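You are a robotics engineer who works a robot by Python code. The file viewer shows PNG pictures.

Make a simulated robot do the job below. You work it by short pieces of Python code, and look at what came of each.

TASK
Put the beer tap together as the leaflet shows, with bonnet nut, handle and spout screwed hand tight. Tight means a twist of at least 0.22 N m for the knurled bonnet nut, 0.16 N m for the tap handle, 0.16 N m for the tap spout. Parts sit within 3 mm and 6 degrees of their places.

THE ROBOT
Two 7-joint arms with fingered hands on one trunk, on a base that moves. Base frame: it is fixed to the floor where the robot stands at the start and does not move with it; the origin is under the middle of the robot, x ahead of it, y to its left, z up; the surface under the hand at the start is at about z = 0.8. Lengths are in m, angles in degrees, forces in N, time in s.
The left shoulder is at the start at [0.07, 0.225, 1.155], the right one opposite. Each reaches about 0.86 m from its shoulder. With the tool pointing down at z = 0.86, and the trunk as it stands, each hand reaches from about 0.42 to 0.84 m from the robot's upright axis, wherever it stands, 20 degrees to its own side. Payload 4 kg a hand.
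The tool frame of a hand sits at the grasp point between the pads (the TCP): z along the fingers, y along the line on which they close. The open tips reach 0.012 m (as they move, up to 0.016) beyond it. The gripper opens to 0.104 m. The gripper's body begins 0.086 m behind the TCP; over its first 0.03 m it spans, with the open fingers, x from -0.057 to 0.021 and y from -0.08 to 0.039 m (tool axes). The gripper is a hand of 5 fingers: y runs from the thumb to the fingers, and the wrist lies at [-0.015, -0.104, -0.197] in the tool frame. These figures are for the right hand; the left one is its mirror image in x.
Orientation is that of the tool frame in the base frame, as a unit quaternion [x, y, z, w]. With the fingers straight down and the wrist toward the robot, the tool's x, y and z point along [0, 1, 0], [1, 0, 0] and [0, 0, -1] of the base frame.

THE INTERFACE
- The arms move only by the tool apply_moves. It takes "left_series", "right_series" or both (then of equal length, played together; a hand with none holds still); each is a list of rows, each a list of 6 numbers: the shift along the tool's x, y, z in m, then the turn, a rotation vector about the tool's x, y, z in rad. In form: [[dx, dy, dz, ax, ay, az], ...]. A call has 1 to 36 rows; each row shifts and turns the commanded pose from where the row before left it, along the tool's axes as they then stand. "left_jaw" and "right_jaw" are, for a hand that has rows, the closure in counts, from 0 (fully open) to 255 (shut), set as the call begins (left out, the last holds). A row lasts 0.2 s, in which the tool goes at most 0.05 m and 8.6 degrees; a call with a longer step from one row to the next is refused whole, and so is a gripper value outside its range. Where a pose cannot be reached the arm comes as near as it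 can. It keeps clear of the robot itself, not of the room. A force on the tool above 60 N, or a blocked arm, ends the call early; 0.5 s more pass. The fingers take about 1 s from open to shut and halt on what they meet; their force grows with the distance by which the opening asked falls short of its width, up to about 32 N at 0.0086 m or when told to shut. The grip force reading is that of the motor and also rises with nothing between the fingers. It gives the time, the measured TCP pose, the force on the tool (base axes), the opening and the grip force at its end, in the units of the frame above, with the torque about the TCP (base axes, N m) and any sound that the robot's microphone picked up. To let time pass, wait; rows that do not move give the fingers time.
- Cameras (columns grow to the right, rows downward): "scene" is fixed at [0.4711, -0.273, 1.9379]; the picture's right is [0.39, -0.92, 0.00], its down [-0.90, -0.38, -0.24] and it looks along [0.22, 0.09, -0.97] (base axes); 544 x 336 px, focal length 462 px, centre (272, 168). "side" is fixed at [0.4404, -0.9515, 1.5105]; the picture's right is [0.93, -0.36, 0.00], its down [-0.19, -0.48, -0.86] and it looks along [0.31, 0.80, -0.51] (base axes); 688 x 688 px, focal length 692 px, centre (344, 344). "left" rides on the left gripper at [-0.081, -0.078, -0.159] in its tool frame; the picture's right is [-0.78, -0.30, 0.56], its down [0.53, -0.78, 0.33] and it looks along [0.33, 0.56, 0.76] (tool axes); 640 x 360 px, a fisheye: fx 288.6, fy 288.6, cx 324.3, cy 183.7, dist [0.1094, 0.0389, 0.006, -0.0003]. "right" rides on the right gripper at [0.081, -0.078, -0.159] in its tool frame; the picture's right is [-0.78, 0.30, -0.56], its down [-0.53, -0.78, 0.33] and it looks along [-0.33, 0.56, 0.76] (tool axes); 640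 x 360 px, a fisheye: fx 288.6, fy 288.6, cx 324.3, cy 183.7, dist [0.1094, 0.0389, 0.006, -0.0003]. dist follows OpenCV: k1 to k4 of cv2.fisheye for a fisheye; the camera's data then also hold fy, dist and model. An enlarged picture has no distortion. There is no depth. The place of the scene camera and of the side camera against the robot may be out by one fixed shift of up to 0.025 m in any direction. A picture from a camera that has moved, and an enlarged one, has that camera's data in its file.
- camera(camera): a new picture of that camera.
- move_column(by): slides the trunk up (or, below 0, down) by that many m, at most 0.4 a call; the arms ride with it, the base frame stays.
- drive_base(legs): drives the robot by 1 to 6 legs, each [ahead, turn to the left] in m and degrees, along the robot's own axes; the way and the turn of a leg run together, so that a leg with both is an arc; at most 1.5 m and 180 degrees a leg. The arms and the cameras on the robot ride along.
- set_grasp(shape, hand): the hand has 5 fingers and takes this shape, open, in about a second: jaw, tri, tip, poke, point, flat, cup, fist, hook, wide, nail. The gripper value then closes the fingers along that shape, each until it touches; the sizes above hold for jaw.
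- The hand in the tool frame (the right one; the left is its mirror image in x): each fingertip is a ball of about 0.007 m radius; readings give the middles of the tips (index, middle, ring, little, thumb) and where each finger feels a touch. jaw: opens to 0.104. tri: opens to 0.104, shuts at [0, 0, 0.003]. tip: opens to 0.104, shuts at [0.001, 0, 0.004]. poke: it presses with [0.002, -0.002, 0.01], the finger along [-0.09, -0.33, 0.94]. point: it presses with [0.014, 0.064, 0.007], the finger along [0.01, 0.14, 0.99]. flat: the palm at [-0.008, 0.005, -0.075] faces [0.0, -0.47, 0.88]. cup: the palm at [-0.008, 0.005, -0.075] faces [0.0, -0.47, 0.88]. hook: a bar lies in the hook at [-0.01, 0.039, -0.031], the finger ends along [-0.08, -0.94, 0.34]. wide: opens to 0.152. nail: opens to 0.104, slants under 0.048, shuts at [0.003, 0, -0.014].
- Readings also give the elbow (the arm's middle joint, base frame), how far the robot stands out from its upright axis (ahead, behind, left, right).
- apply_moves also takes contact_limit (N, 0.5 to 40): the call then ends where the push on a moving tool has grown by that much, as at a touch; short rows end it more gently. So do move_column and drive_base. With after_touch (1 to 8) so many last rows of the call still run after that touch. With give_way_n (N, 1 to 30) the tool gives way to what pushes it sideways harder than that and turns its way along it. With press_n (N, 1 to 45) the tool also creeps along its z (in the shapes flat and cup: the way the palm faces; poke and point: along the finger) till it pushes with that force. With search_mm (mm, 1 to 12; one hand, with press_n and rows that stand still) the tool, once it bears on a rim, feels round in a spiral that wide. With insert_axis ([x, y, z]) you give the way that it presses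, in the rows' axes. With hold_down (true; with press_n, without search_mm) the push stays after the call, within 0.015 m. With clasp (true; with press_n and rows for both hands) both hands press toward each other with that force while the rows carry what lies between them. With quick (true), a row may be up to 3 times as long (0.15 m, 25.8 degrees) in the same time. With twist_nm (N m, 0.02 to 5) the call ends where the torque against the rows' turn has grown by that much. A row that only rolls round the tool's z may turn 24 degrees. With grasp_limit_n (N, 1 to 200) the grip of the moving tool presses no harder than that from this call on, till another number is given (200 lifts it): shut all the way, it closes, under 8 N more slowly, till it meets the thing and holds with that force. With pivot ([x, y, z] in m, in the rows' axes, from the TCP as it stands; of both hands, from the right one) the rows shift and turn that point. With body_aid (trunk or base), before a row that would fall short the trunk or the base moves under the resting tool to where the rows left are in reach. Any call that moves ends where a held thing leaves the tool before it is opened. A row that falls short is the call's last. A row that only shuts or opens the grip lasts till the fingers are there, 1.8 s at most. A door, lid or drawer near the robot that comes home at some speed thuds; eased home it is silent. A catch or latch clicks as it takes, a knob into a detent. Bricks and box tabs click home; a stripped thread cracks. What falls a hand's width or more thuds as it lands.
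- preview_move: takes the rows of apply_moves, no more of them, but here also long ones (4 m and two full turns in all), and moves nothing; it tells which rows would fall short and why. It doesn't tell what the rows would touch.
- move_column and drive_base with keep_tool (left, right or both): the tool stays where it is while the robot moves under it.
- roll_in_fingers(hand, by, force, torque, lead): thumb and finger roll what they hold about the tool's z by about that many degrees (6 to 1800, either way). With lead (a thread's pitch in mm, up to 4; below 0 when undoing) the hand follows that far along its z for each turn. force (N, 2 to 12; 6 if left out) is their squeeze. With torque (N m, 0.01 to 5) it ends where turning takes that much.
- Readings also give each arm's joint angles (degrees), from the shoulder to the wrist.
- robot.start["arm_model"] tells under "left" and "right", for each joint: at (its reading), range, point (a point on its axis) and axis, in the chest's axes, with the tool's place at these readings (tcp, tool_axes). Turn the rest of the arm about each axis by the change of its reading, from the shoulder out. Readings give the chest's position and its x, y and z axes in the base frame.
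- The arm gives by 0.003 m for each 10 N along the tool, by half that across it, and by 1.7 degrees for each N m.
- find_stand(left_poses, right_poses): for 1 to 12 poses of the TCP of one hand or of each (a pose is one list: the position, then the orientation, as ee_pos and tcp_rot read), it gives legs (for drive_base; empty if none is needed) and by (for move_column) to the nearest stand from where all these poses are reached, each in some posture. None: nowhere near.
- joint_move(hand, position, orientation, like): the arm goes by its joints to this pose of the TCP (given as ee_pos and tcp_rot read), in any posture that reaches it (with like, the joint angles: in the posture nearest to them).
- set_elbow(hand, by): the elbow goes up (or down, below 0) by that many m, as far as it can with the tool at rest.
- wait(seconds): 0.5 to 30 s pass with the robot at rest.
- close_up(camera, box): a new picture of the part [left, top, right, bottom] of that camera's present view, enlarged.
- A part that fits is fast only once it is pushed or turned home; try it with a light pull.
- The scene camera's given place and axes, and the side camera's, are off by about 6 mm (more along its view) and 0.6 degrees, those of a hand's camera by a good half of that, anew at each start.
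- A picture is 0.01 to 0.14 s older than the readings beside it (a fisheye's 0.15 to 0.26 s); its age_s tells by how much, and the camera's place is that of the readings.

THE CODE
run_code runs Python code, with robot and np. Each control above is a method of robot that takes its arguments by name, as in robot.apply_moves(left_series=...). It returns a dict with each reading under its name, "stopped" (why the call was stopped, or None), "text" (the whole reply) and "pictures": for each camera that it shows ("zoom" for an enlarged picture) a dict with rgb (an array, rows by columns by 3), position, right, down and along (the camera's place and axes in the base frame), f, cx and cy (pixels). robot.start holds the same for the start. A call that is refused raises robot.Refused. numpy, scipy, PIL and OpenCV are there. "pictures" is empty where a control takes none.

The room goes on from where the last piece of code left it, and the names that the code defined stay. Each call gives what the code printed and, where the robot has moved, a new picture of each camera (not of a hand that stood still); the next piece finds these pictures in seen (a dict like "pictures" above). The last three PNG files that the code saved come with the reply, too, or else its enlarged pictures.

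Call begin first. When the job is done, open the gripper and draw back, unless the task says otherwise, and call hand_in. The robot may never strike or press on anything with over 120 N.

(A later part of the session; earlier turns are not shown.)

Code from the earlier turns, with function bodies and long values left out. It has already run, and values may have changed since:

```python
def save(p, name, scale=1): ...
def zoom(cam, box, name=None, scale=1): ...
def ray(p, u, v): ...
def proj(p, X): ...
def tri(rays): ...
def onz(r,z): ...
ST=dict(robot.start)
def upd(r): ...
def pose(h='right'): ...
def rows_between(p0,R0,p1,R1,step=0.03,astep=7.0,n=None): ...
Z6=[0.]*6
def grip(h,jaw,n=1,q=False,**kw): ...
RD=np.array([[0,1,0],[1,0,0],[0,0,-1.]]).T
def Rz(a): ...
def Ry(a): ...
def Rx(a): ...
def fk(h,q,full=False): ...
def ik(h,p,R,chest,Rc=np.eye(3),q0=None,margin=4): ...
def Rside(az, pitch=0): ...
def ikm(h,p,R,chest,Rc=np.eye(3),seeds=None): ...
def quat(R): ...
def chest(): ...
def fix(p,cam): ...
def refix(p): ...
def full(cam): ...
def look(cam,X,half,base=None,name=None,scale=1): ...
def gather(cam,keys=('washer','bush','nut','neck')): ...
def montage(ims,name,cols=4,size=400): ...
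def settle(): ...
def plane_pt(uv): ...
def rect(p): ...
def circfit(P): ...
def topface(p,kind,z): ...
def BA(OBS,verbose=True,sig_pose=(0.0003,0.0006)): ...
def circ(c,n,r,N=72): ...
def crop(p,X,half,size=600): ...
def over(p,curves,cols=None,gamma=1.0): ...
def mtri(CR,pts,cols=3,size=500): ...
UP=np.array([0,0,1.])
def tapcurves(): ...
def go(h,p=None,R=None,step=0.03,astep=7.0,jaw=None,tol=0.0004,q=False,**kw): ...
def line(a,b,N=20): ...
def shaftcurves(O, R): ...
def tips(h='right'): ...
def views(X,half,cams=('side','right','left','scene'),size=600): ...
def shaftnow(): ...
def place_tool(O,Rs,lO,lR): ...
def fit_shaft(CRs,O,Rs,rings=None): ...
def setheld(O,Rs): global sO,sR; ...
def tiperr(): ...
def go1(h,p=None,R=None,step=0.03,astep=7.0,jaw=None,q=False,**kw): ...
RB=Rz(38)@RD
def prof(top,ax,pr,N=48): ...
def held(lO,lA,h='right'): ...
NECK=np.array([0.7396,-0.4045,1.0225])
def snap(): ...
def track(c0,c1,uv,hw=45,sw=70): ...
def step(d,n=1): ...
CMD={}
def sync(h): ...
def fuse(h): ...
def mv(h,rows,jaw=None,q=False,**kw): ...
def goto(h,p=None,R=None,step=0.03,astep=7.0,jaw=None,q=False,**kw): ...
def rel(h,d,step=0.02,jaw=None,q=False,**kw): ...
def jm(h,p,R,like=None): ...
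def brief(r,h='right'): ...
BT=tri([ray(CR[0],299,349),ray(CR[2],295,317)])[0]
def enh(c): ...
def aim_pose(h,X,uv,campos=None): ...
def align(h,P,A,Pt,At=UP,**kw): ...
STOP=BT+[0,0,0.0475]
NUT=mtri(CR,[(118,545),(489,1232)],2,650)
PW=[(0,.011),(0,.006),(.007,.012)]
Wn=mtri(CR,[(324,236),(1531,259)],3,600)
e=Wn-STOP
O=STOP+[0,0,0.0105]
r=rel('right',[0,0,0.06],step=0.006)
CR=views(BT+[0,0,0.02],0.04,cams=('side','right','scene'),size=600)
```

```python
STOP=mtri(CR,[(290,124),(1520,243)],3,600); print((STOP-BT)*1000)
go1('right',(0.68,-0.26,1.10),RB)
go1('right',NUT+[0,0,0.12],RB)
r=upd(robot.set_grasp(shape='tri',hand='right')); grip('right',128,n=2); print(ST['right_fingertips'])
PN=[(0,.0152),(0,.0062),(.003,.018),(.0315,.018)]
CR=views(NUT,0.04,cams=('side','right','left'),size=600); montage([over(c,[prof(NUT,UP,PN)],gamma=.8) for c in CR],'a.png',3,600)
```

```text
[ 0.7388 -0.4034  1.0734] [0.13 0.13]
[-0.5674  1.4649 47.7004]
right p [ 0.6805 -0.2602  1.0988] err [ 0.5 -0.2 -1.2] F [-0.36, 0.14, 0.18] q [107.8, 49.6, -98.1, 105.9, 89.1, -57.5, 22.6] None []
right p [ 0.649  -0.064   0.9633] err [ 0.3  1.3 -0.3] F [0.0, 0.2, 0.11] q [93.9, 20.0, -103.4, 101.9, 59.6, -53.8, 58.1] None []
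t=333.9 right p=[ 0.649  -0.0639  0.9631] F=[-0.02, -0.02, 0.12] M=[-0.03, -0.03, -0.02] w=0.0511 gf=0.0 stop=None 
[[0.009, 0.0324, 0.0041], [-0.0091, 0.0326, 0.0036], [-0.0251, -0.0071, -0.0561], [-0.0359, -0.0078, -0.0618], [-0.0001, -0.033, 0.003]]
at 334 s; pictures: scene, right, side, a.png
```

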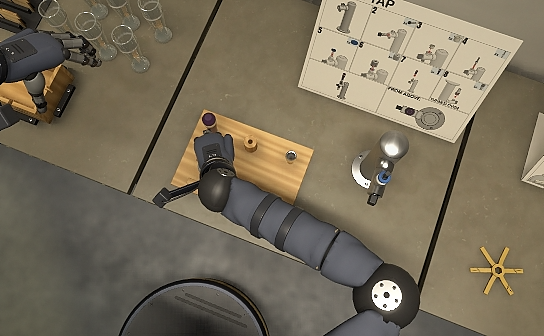

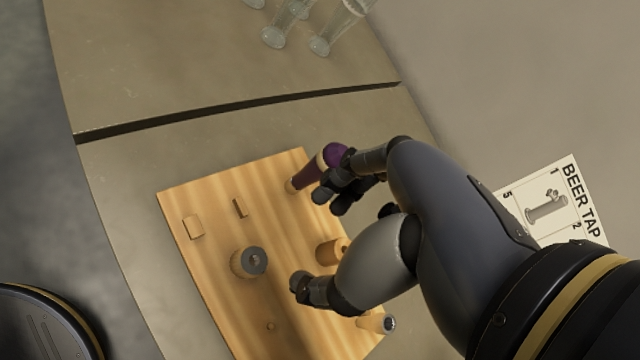

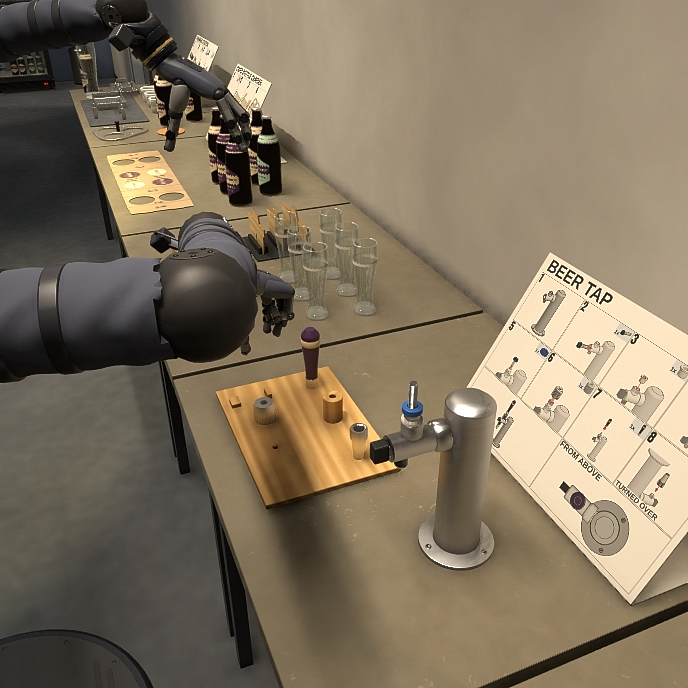

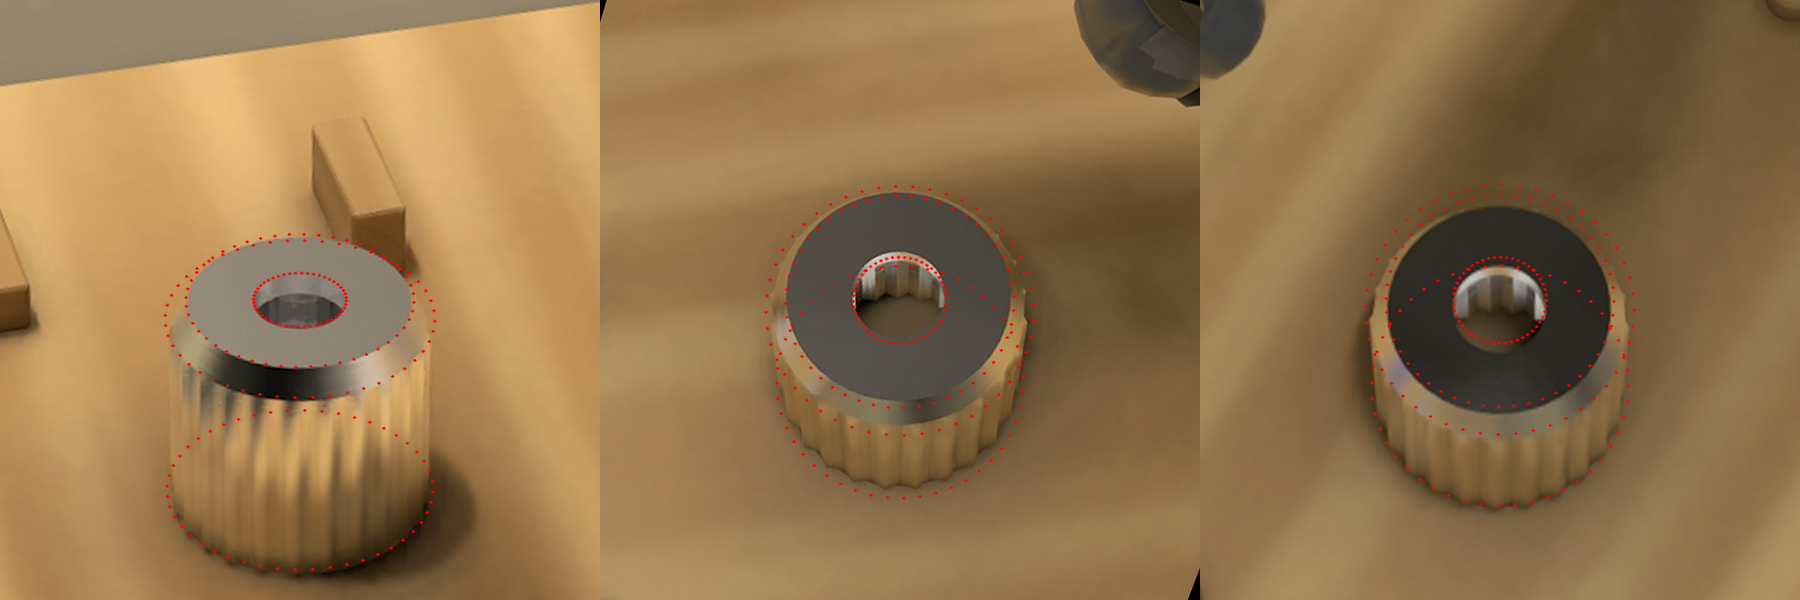

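```python
NUT=np.array([0.6488,-0.0652,0.8434]); PN=[(0,.015),(0,.0062),(.004,.0175),(.0315,.0175)]
nO=np.array([-0.0002,0.0003,0.0035-0.012])
PG=NUT-RB@nO
go1('right',PG+[0,0,0.04],RB,step=0.02,contact_limit=3)
go1('right',PG,RB,step=0.006,contact_limit=2.5)
r=grip('right',255,n=4,grasp_limit_n=10); print(ST['right_fingertips'])
r=rel('right',[0,0,0.03],step=0.005); r=settle(); brief(r)
O=NUT+[0,0,0.03]
CR=views(O-[0,0,.01],0.04,cams=('side','right','left'),size=600); montage([over(c,[prof(O,UP,PN)],gamma=.8) for c in CR],'a.png',3,600)
```

```text
right p [ 0.6495 -0.0626  0.8742] err [ 1.1  2.6 -0.7] F [0.17, -0.24, 0.1] q [83.3, 17.8, -107.8, 96.4, 46.8, -48.4, 62.2] None []
right p [ 0.6486 -0.0645  0.8364] err [0.2 0.7 1.5] F [-0.37, 0.15, -0.08] q [79.7, 16.9, -109.5, 93.4, 42.6, -45.9, 63.7] None []
t=343.1 right p=[ 0.6486 -0.0645  0.8363] F=[-0.2, -0.02, 0.12] M=[0.01, 0.01, 0.01] w=0.0271 gf=6.8 stop=None right_touch: [[0.0076, 0.0148, 0.0038], [-0.0072, 0.0148, 0.0039], -, -, [-0.0007, -0.0177, 0.0027]]
[[0.0091, 0.0189, 0.0043], [-0.0098, 0.0197, 0.0038], [-0.0244, -0.007, -0.0631], [-0.0367, -0.0074, -0.0688], [0.0001, -0.0233, 0.0028]]
t=344.9 right p=[ 0.6484 -0.0654  0.8647] F=[0.6, 0.1, -1.0] M=[0.02, 0.0, -0.01] w=0.0263 gf=10.1 stop=None right_touch: [[0.0074, 0.0147, 0.0044], [-0.007, 0.0151, 0.0038], -, -, [-0.0014, -0.018, 0.003]]
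t=345.4 right p=[ 0.6486 -0.0655  0.8646] F=[-0.16, -0.09, -0.75] M=[-0.01, -0.01, 0.01] w=0.0263 gf=9.8 stop=None right_touch: [[0.0069, 0.0147, 0.0044], [-0.007, 0.0149, 0.0038], -, -, [-0.0006, -0.0176, 0.0026]]
at 345 s; pictures: scene, right, side, a.png
```

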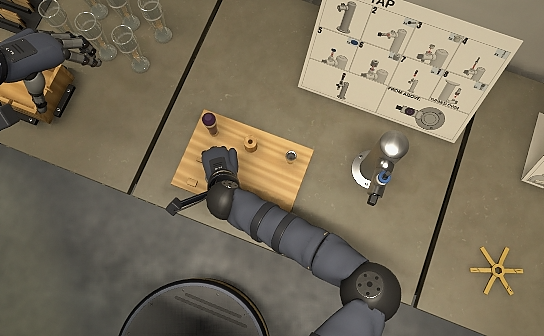

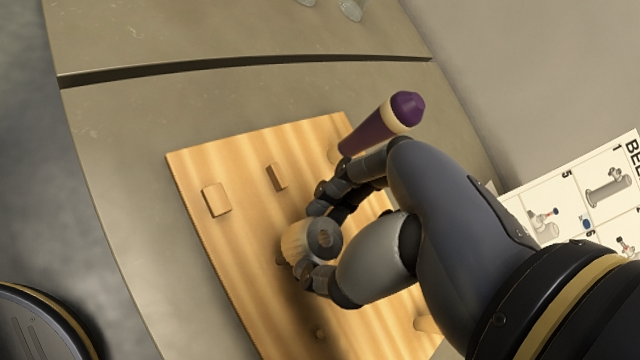

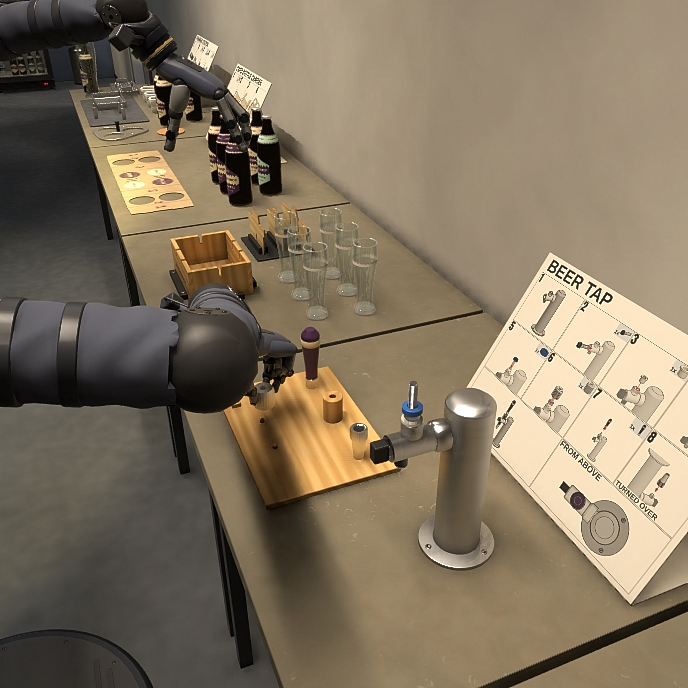

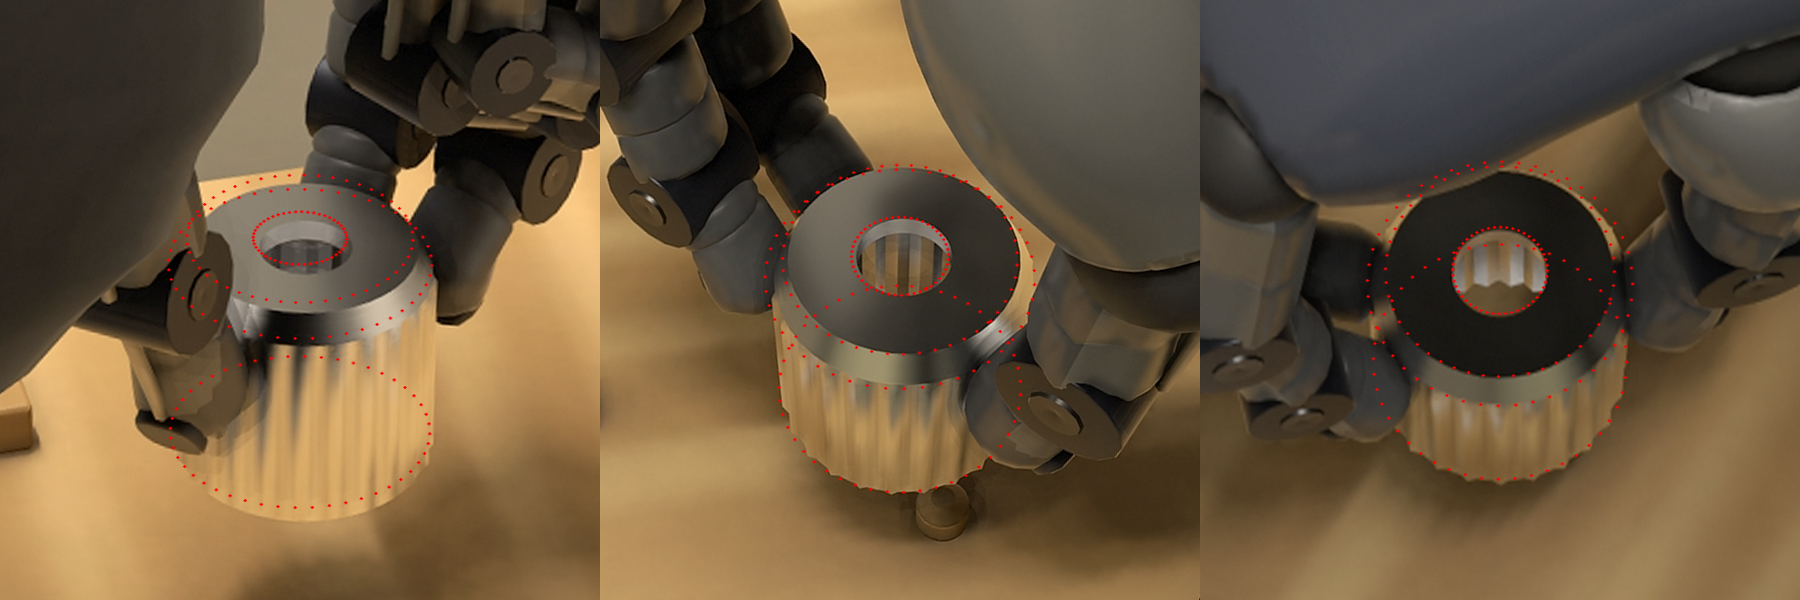

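```python
nO=np.array([-0.0003,-0.0002,-0.008])
rel('right',[0,-0.02,0.12],step=0.02,q=True)
go1('right',(0.68,-0.27,1.125),RB,step=0.025)
AXN=np.array([0.7393,-0.4046,0])
def onaxis(z): return np.array([AXN[0],AXN[1],z])
go1('right',onaxis(1.125)-RB@nO,RB,step=0.02)
go1('right',onaxis(1.088)-RB@nO,RB,step=0.005,contact_limit=2)
O=onaxis(1.088)
CR=views(O-[0,0,.015],0.04,cams=('side','right','scene'),size=600); montage([over(c,[prof(O,UP,PN),circ(STOP,UP,.004)],gamma=.8) for c in CR],'a.png',3,600)
```

```text
right p [ 0.6792 -0.2695  1.1255] err [-0.8  0.5  0.5] F [0.26, -0.22, -0.95] q [108.8, 50.8, -95.5, 105.0, 91.7, -60.6, 20.1] None []
right p [ 0.7396 -0.4053  1.1165] err [ 0.3 -1.1 -0.5] F [-0.05, -0.33, -1.24] q [104.5, 57.7, -94.0, 86.0, 102.6, -62.3, -9.2] None []
right p [ 0.741  -0.4049  1.0803] err [ 1.7 -0.7  0.3] F [0.24, 0.2, -0.76] q [100.6, 58.6, -94.4, 87.4, 100.8, -58.3, -9.3] None []
at 355 s; pictures: scene, right, side, a.png
```

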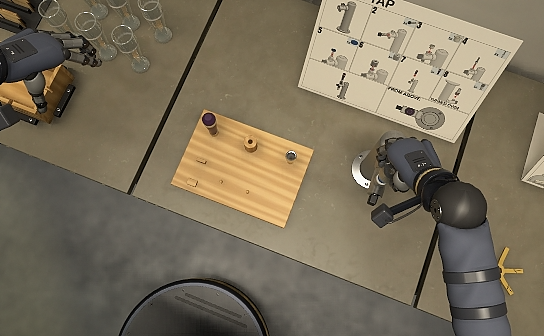

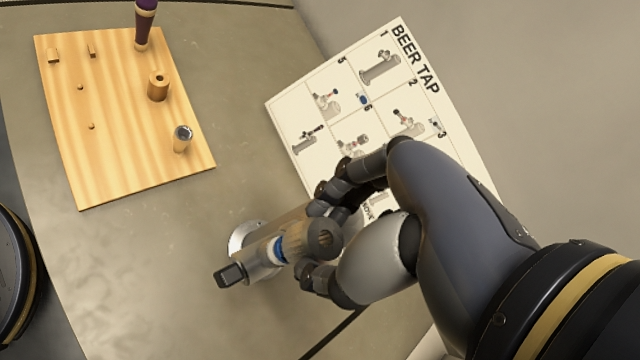

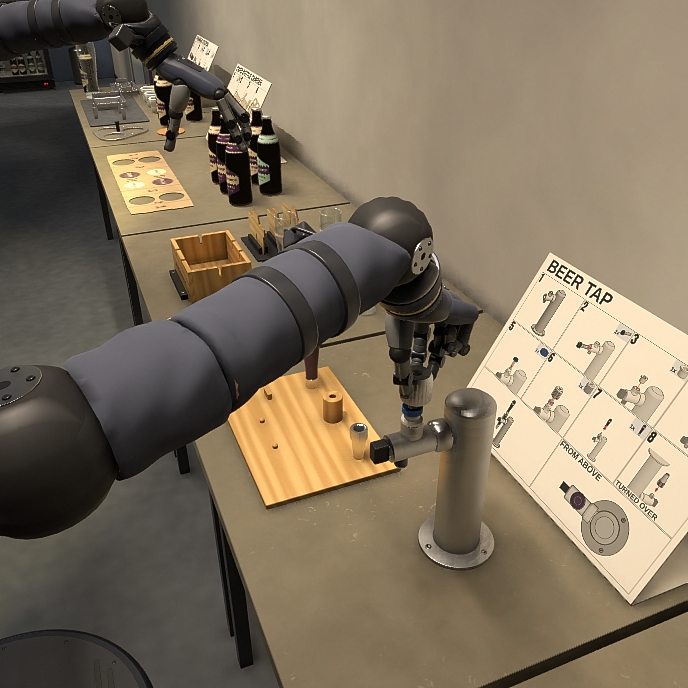

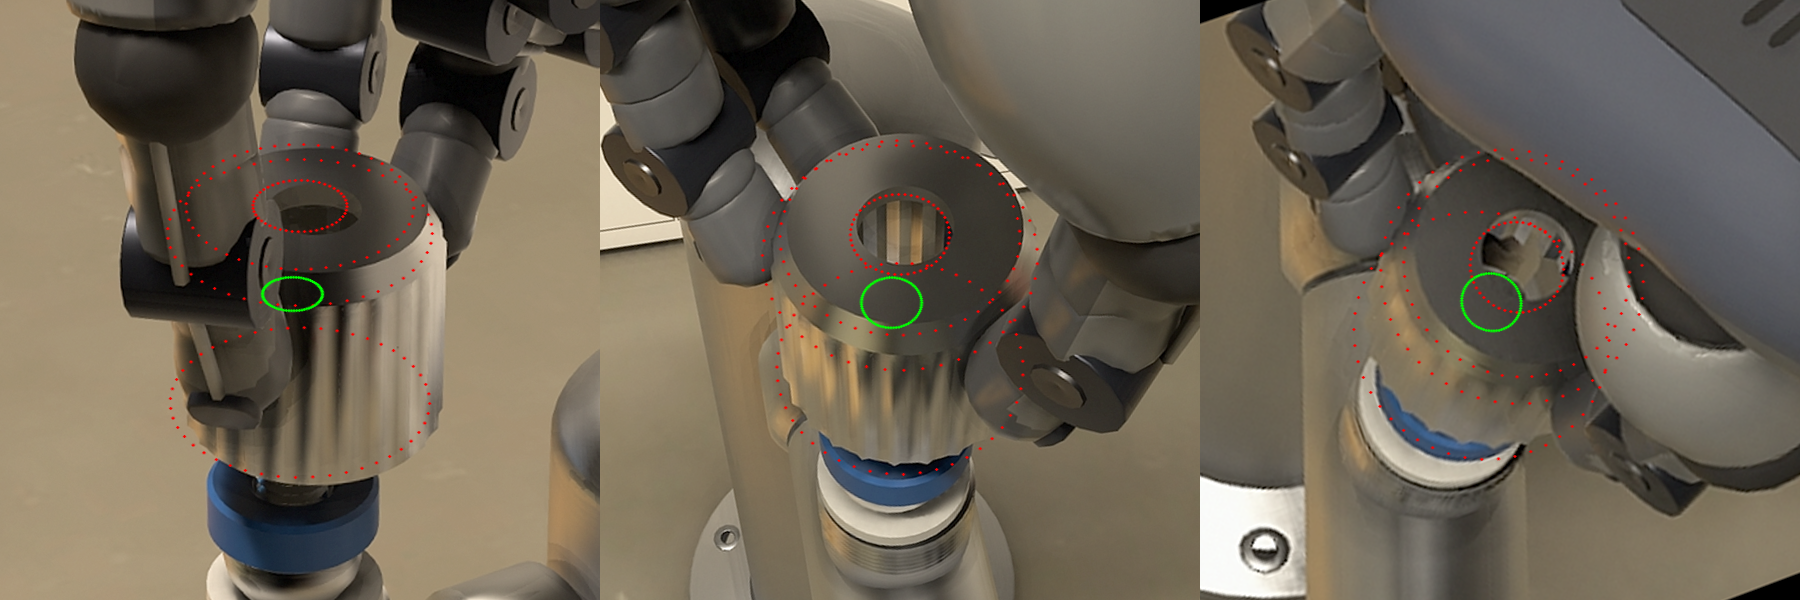

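```python
Nn=mtri(CR,[(315,208),(1527,255)],3,600); tgt=0.6*STOP+0.4*onaxis(0); e=Nn-tgt; print(e[:2]*1000)
rel('right',[-e[0],-e[1],0],step=0.002,q=True)
r=rel('right',[0,0,-0.017],step=0.001,contact_limit=2.5); settle()
O=onaxis(Nn[2]-0.017)
CR=views(O-[0,0,.015],0.04,cams=('side','right','scene'),size=600); montage([over(c,[prof(O,UP,PN),circ(STOP,UP,.004)],gamma=.8) for c in CR],'a.png',3,600)
```

```text
[ 0.7409 -0.4059  1.088 ] [0.1 0.1]
[ 1.9335 -2.0328]
t=359.9 right p=[ 0.7383 -0.4036  1.0634] F=[-0.1, 0.8, -1.3] M=[-0.01, -0.02, 0.0] w=0.0272 gf=10.0 stop=None right_touch: [[0.0066, 0.0142, 0.0041], [-0.0082, 0.0151, 0.0035], -, -, [-0.0007, -0.0185, 0.0033]]
at 360 s; pictures: scene, right, side, a.png
```

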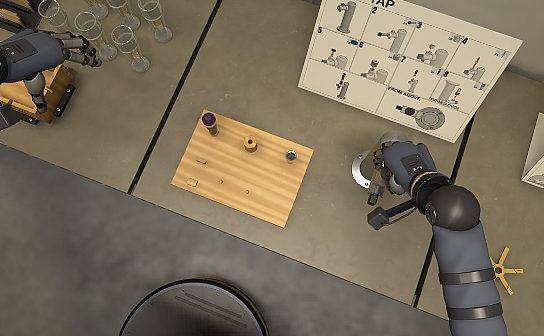

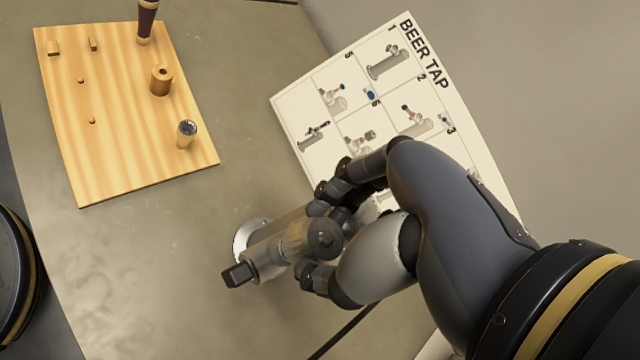

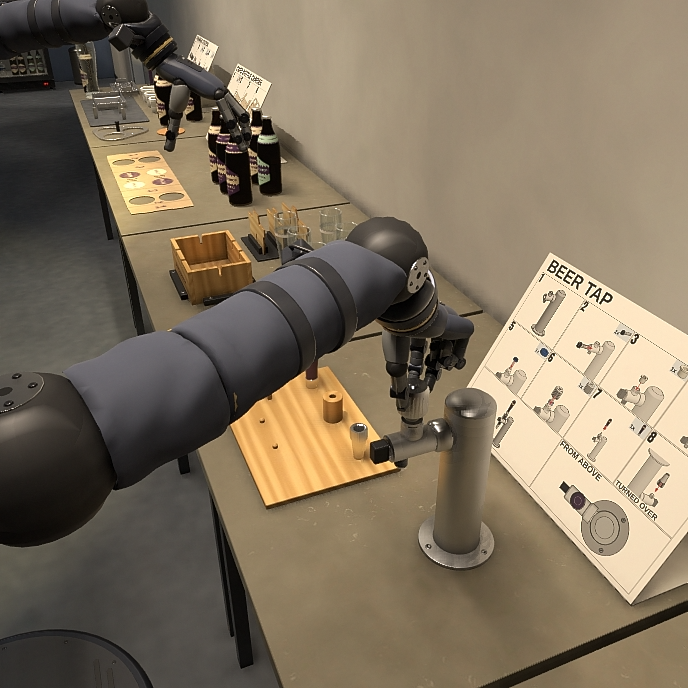

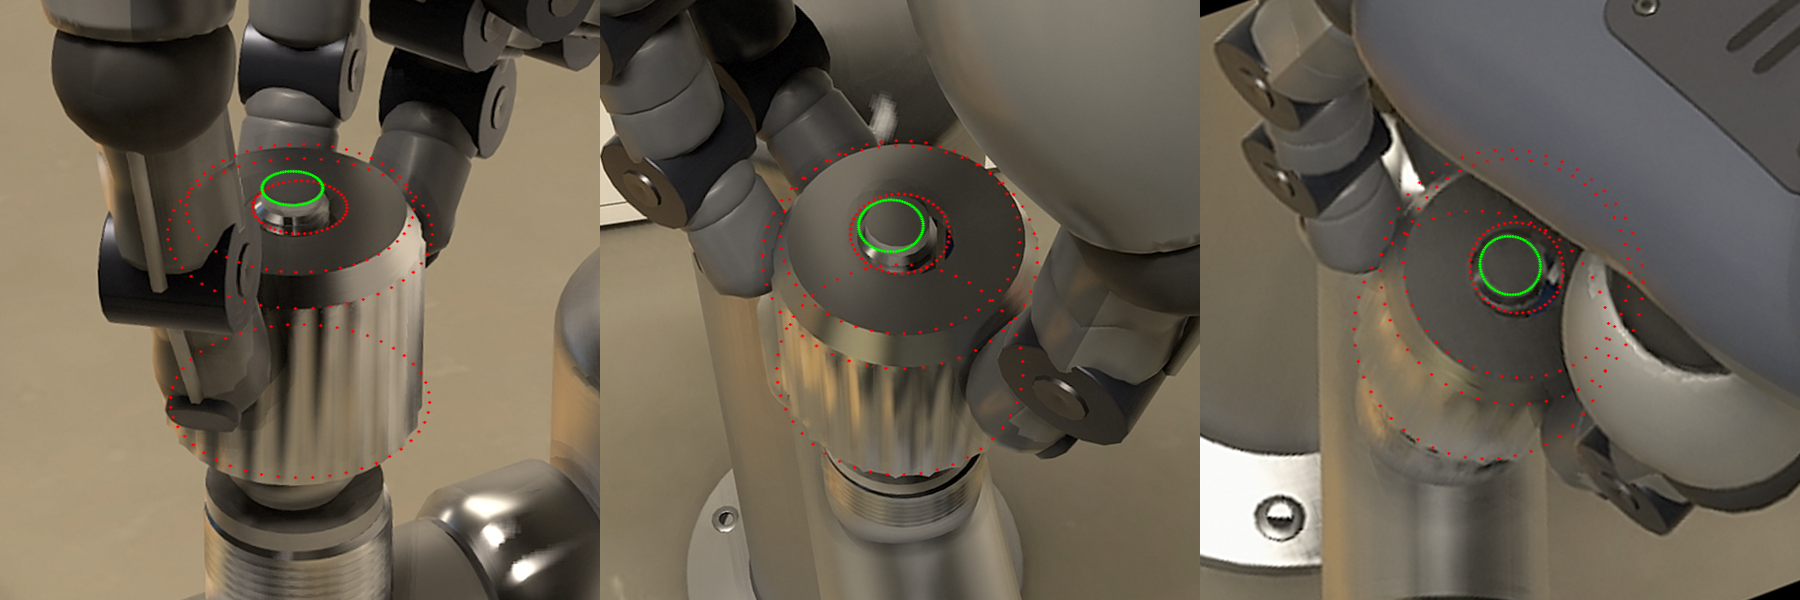

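```python
rel('right',[0.0006,-0.0004,0],q=True)
r=rel('right',[0,0,-0.026],step=0.001,contact_limit=3); r=settle(); brief(r)
O=onaxis(pose()[0][2]+0.008); print(O)
CR=views(onaxis(1.04),0.04,cams=('side','right','scene'),size=600); montage([over(c,[prof(O,UP,PN),circ(NECK,UP,.013)],gamma=.8) for c in CR],'a.png',3,600)
```

```text
t=365.5 right p=[ 0.7394 -0.4033  1.0463] F=[1.6, 1.6, 0.0] M=[0.02, -0.03, -0.03] w=0.0272 gf=10.0 stop=stopped in row 21 (right hand): the force on the tool changed by as much as was asked; the commanded pose now lies on the row's line, as far along as the tool got right_touch: [[0.0069, 0.0141, 0.0039], [-0.0084, 0.0148, 0.0045], -, -, [-0.0011, -0.018, 0.0036]] | stopped in row 21 (right hand): the force on the tool changed by as much as was asked; the commanded pose now lies on the row's line, as far along as the tool got
t=366.0 right p=[ 0.7394 -0.4033  1.0463] F=[1.03, 0.79, 0.67] M=[-0.01, -0.02, 0.0] w=0.0272 gf=10.4 stop=None right_touch: [[0.0072, 0.0137, 0.0047], [-0.0081, 0.0149, 0.0035], -, -, [-0.0016, -0.0186, 0.0026]]
[ 0.7393 -0.4046  1.0543]
at 366 s; pictures: scene, right, side, a.png
```

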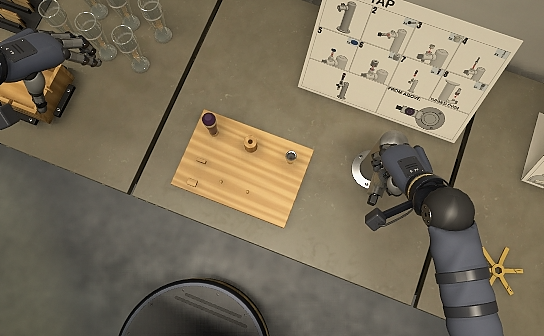

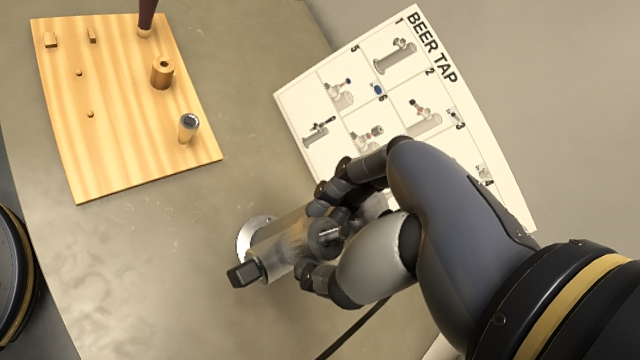

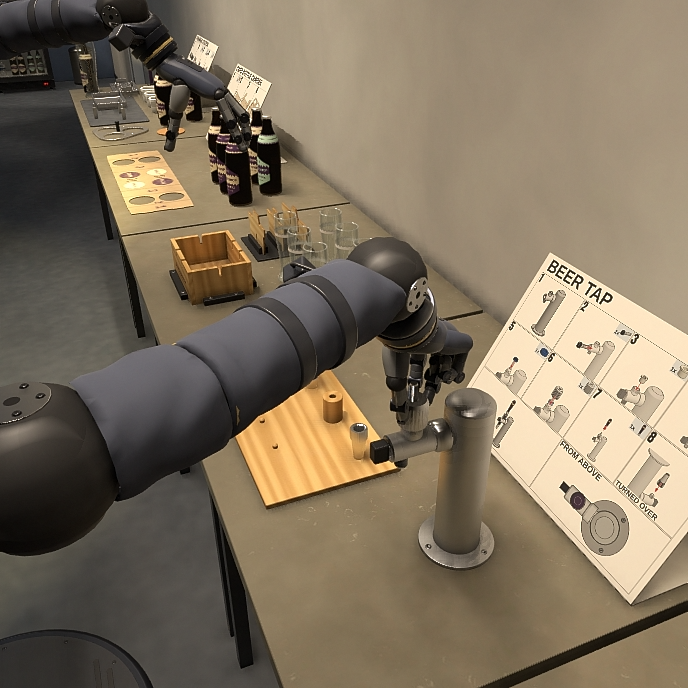

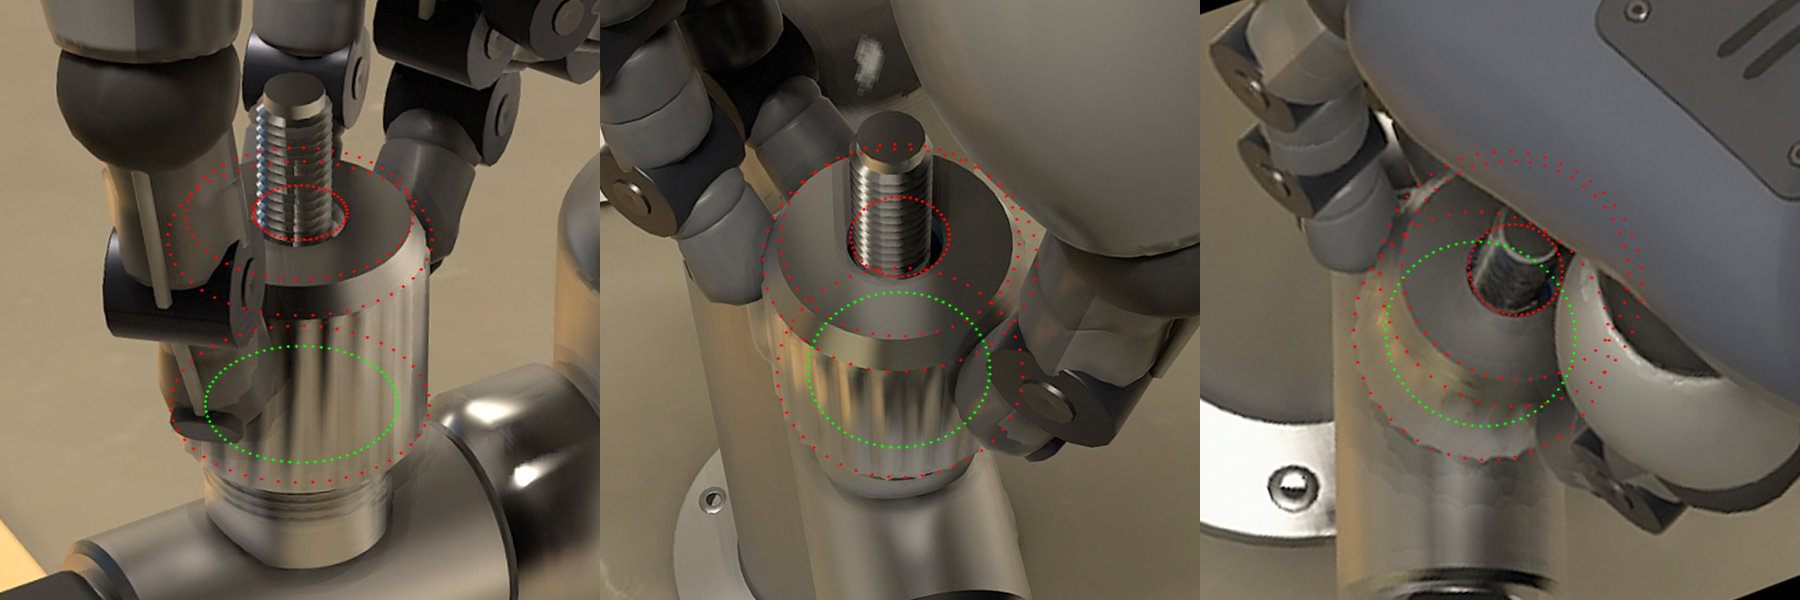

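```python
def yaw(h='right'):
    R=pose(h)[1]; return np.degrees(np.arctan2(R[1,1],R[0,1]))
def turn(deg,per=8,h='right',**kw):
    n=int(np.ceil(abs(deg)/per)); r=mv(h,[[0,0,0,0,0,np.radians(deg/n)]]*n,q=True,**kw)
    ex=[l for l in r['text'].split('\n') if any(w in l for w in ('reach','sound','heard','crack','click'))]
    print(f"yaw {yaw(h):.1f} p {pose(h)[0]} F {ST[h+'_contact_force']} M {ST[h+'_moment']} gf {ST[h+'_grip_force']} w {ST[h+'_grip_width']}",r['stopped'],ex); return r
rel('right',[0.0003,0.0002,0],q=True)
r=mv('right',[Z6]*5,press_n=4)
r=turn(-30,per=5,press_n=4,twist_nm=0.15)
for k in range(4):
    r=turn(40,per=6,press_n=4,twist_nm=0.15)
    if r['stopped']: break
print(ST['right_joint angles'])
CR=views(onaxis(1.04),0.04,cams=('side','right'),size=600); montage([over(c,[prof(onaxis(1.0535),UP,PN)],gamma=.8) for c in CR],'a.png',3,600)
```

```text
t=367.7 right p=[ 0.7394 -0.4033  1.046 ] F=[0.07, -0.25, 2.48] M=[0.01, -0.06, -0.04] w=0.0268 gf=10.3 stop=None right_touch: [[0.0066, 0.0138, 0.0048], [-0.0081, 0.0149, 0.0036], -, -, [-0.0021, -0.0179, 0.0034]]
yaw 61.9 p [ 0.7396 -0.4032  1.0457] F [1.4, -0.9, 1.4] M [-0.05, -0.03, -0.18] gf 10.2 w 0.0274 stopped in row 6 (right hand): the torque grew by the amount asked; the commanded pose is now the measured one []
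yaw 22.0 p [ 0.74   -0.4023  1.0436] F [-0.7, 1.0, 2.9] M [0.0, -0.02, 0.02] gf 9.9 w 0.0274 None []
yaw -18.1 p [ 0.7397 -0.404   1.0437] F [1.5, -1.0, 3.5] M [0.0, 0.01, 0.03] gf 9.9 w 0.0265 None []
yaw -57.8 p [ 0.7398 -0.4044  1.0434] F [2.0, -1.4, 3.0] M [-0.02, 0.0, 0.03] gf 10.0 w 0.0265 None []
yaw -98.1 p [ 0.7395 -0.4045  1.0433] F [0.3, -2.6, 3.4] M [-0.03, -0.03, 0.02] gf 9.5 w 0.0264 None []
[95.3, 29.9, -95.6, 71.1, 69.8, -116.4, 134.3]
at 377 s; pictures: scene, right, side, a.png
```

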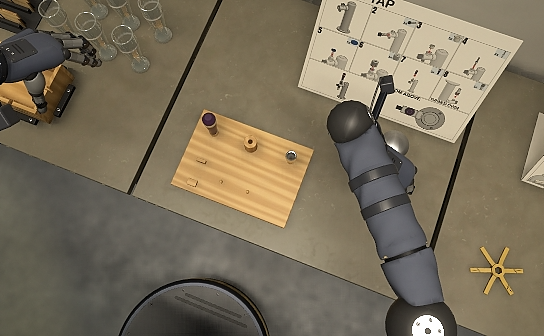

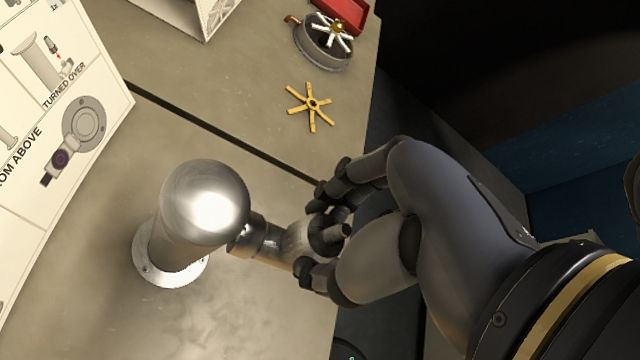

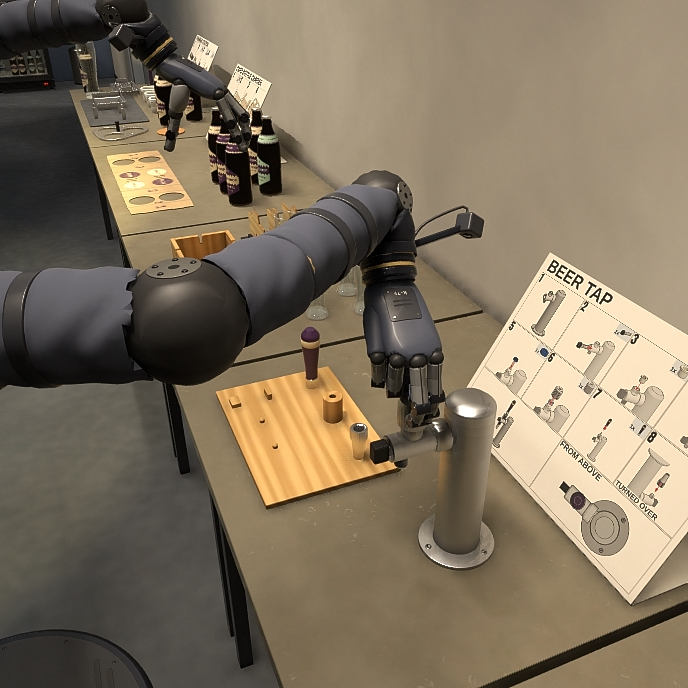

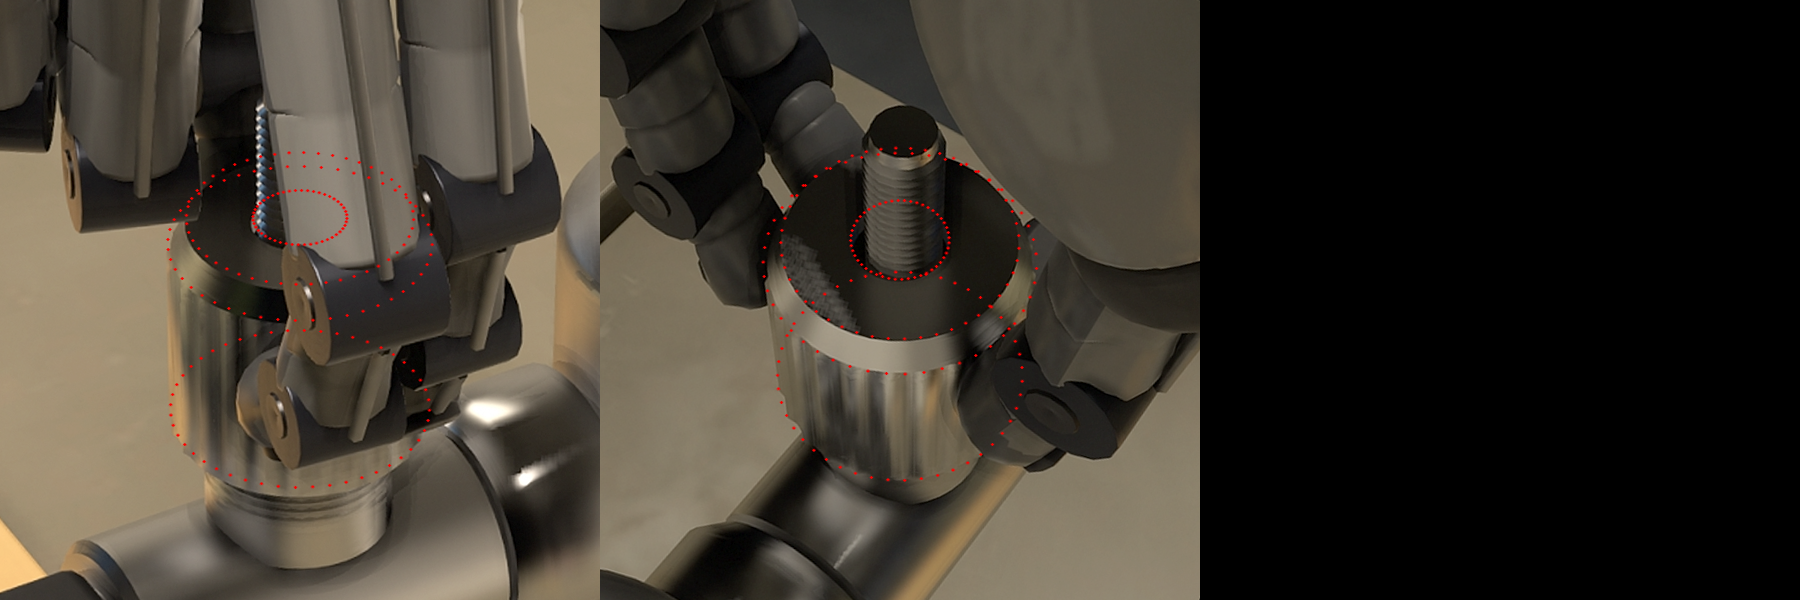

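```python
r=rel('right',[0,0,0.005],step=0.0007,contact_limit=6); r=settle(); brief(r)
pulled=r['right_mean force'][2]
def regrip(z,yaw0,jaw_open,force,lO,h='right'):
    grip(h,jaw_open,n=1,q=True)
    R=Rz(yaw0)@RD; c=CMD[h]
    # go round about the tool's own axis
    cur=yaw(h); n=int(np.ceil(abs(yaw0-cur)/10))
    rows=[]; p0,R0=c[0].copy(),c[1].copy()
    for i in range(1,n+1):
        Ri=Rz(cur+(yaw0-cur)*i/n)@RD; pi=onaxis(c[0][2]+(z-c[0][2])*i/n)-Ri@np.array([lO[0],lO[1],0])
        for w in rows_between(p0,R0,pi,Ri,n=2): rows.append(w)
        p0,R0=pi,Ri
    for i in range(0,len(rows),36):
        r=mv(h,rows[i:i+36],q=True,contact_limit=4)
        if r['stopped']: brief(r); return False
    r=grip(h,255,n=3,grasp_limit_n=force,q=True); brief(r); return True
if pulled<-1.5:
    rel('right',[0,0,-0.001],q=True)
    ok=regrip(1.0445,65,135,14,nO)
    CR=views(onaxis(1.04),0.04,cams=('side','right'),size=600); montage([over(c,[prof(onaxis(1.0535),UP,PN)],gamma=.8) for c in CR],'a.png',3,600)
```

```text
t=379.0 right p=[ 0.7396 -0.4042  1.044 ] F=[1.9, -3.1, -3.6] M=[-0.05, -0.02, 0.0] w=0.0271 gf=10.2 stop=None right_touch: [[0.0065, 0.0155, 0.0047], [-0.0058, 0.0169, 0.0039], -, -, [0.001, -0.0166, 0.0029]]
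t=379.5 right p=[ 0.7396 -0.4043  1.044 ] F=[1.97, -2.8, -3.25] M=[-0.06, 0.04, -0.03] w=0.0272 gf=9.8 stop=None right_touch: [[0.0061, 0.0164, 0.0044], [-0.0067, 0.0155, 0.0042], -, -, [0.0014, -0.0173, 0.003]]
t=391.1 right p=[ 0.739  -0.4026  1.0416] F=[0.0, 0.43, 0.15] M=[0.05, -0.03, 0.0] w=0.0284 gf=9.5 stop=None right_touch: [[0.007, 0.0136, 0.004], [-0.0077, 0.0146, 0.0037], -, -, [-0.0014, -0.0186, 0.0032]]
at 391 s; pictures: scene, right, side, a.png
```

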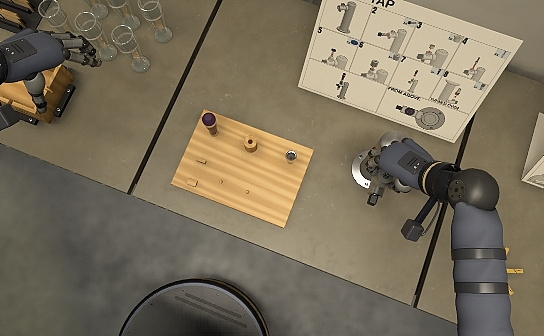

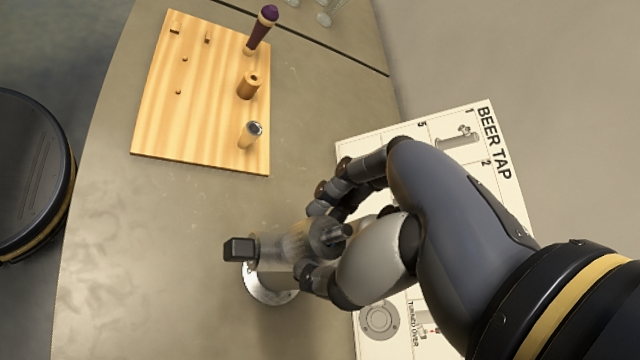

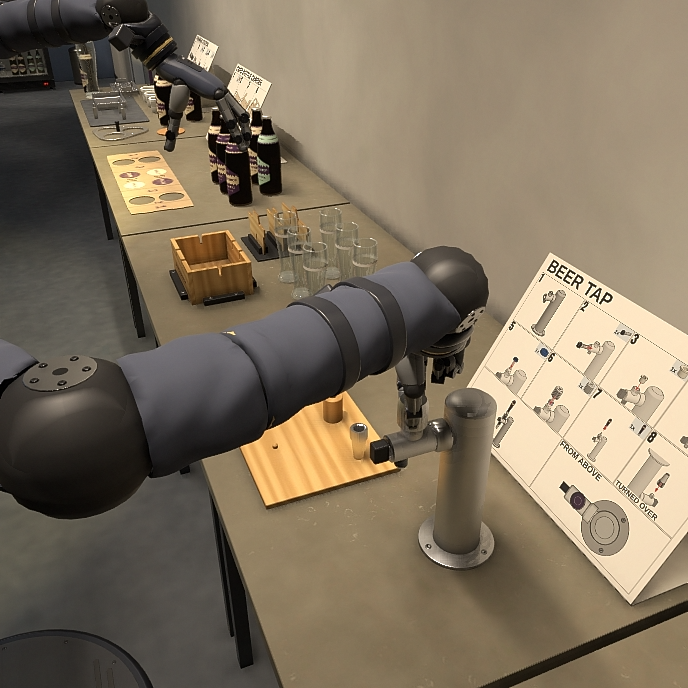

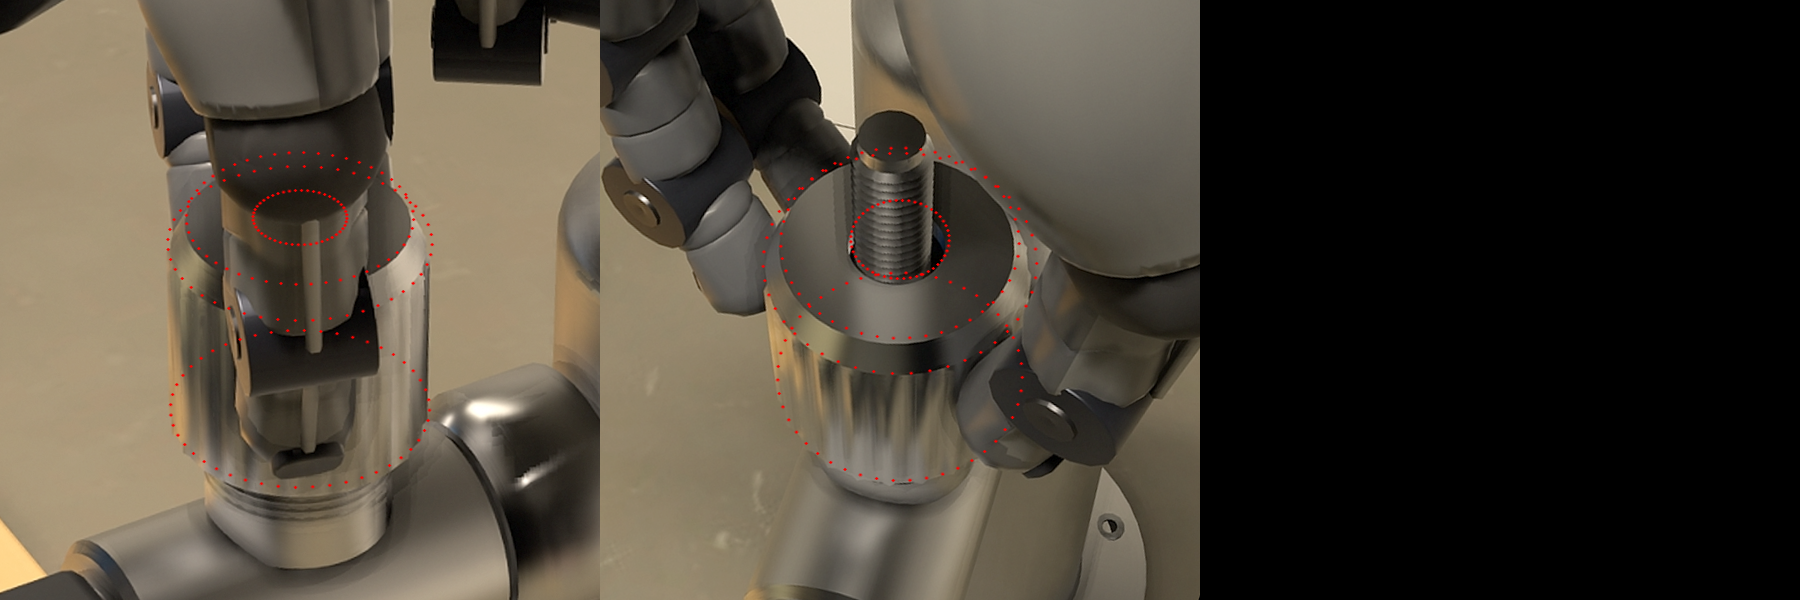

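```python
def stroke(total,lim,chunk=54,per=6,press=2):
    done=0;y0=yaw()
    while done<total-1:
        d=min(chunk,total-done); r=turn(d,per=per,press_n=press,twist_nm=lim); done+=d
        if r['stopped'] or 'out of reach' in r['text']: return False,y0-yaw()
    return True,y0-yaw()
TOT=160; ims=[]
for k in range(3):
    ok,a=stroke(162,0.12); TOT+=a; print('total',TOT)
    ims+=[over(c,[prof(onaxis(1.0535),UP,PN)],gamma=.8) for c in views(onaxis(1.04),0.04,cams=('side',),size=600)]
    if not ok: break
    sync('right')
    if not regrip(1.044,65,135,14,nO): break
montage(ims,'a.png',3,600)
```

```text
yaw 11.3 p [ 0.7394 -0.4031  1.041 ] F [3.2, 0.5, 1.6] M [-0.01, -0.02, 0.04] gf 13.7 w 0.0273 None []
yaw -43.0 p [ 0.7416 -0.4039  1.0417] F [2.1, -1.4, 2.2] M [-0.02, -0.01, 0.02] gf 14.4 w 0.027 None []
yaw -97.1 p [ 0.7405 -0.4056  1.0396] F [2.9, -3.0, 2.1] M [-0.05, 0.0, 0.04] gf 14.2 w 0.0271 None []
total 322.4000217460452
t=409.1 right p=[ 0.7379 -0.402   1.0442] F=[-0.31, 0.05, 0.03] M=[0.02, 0.02, 0.01] w=0.0274 gf=9.8 stop=None right_touch: [[0.006, 0.0144, 0.0035], [-0.0073, 0.0154, 0.0038], -, -, [0.0003, -0.0182, 0.0036]]
yaw 11.2 p [ 0.7393 -0.4015  1.0428] F [3.2, 1.6, 2.4] M [0.05, -0.06, 0.04] gf 13.9 w 0.0264 None []
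yaw -42.5 p [ 0.7403 -0.405   1.0419] F [5.1, -1.6, 0.8] M [-0.02, -0.01, 0.08] gf 14.0 w 0.0264 None []
yaw -96.8 p [ 0.7398 -0.404   1.043 ] F [5.4, -2.2, 2.4] M [-0.05, 0.02, 0.03] gf 13.9 w 0.0264 None []
total 484.4561064735099
t=427.0 right p=[ 0.7376 -0.4035  1.0412] F=[0.11, 0.41, -0.22] M=[0.01, -0.03, 0.01] w=0.0265 gf=12.4 stop=None right_touch: [[0.0071, 0.0134, 0.0038], [-0.008, 0.0167, 0.0035], -, -, [-0.001, -0.017, 0.0028]]
yaw 11.1 p [ 0.7382 -0.402   1.0406] F [1.7, 2.8, 2.2] M [0.03, -0.02, 0.02] gf 13.9 w 0.0272 None []
yaw -42.8 p [ 0.741  -0.4031  1.041 ] F [3.8, 0.8, 4.5] M [-0.02, -0.04, 0.02] gf 13.8 w 0.0252 None []
yaw -97.0 p [ 0.7414 -0.4049  1.0398] F [7.3, -0.5, 2.0] M [-0.03, -0.02, 0.0] gf 13.8 w 0.0241 None []
total 646.3815070202088
t=445.1 right p=[ 0.7359 -0.4026  1.0424] F=[-0.11, 1.06, 0.21] M=[0.01, -0.04, -0.04] w=0.0262 gf=12.3 stop=None right_touch: [[0.0054, 0.0143, 0.0041], [-0.0072, 0.0187, 0.0043], -, -, [-0.0006, -0.0161, 0.0036]]
at 445 s; pictures: scene, right, side, a.png
```

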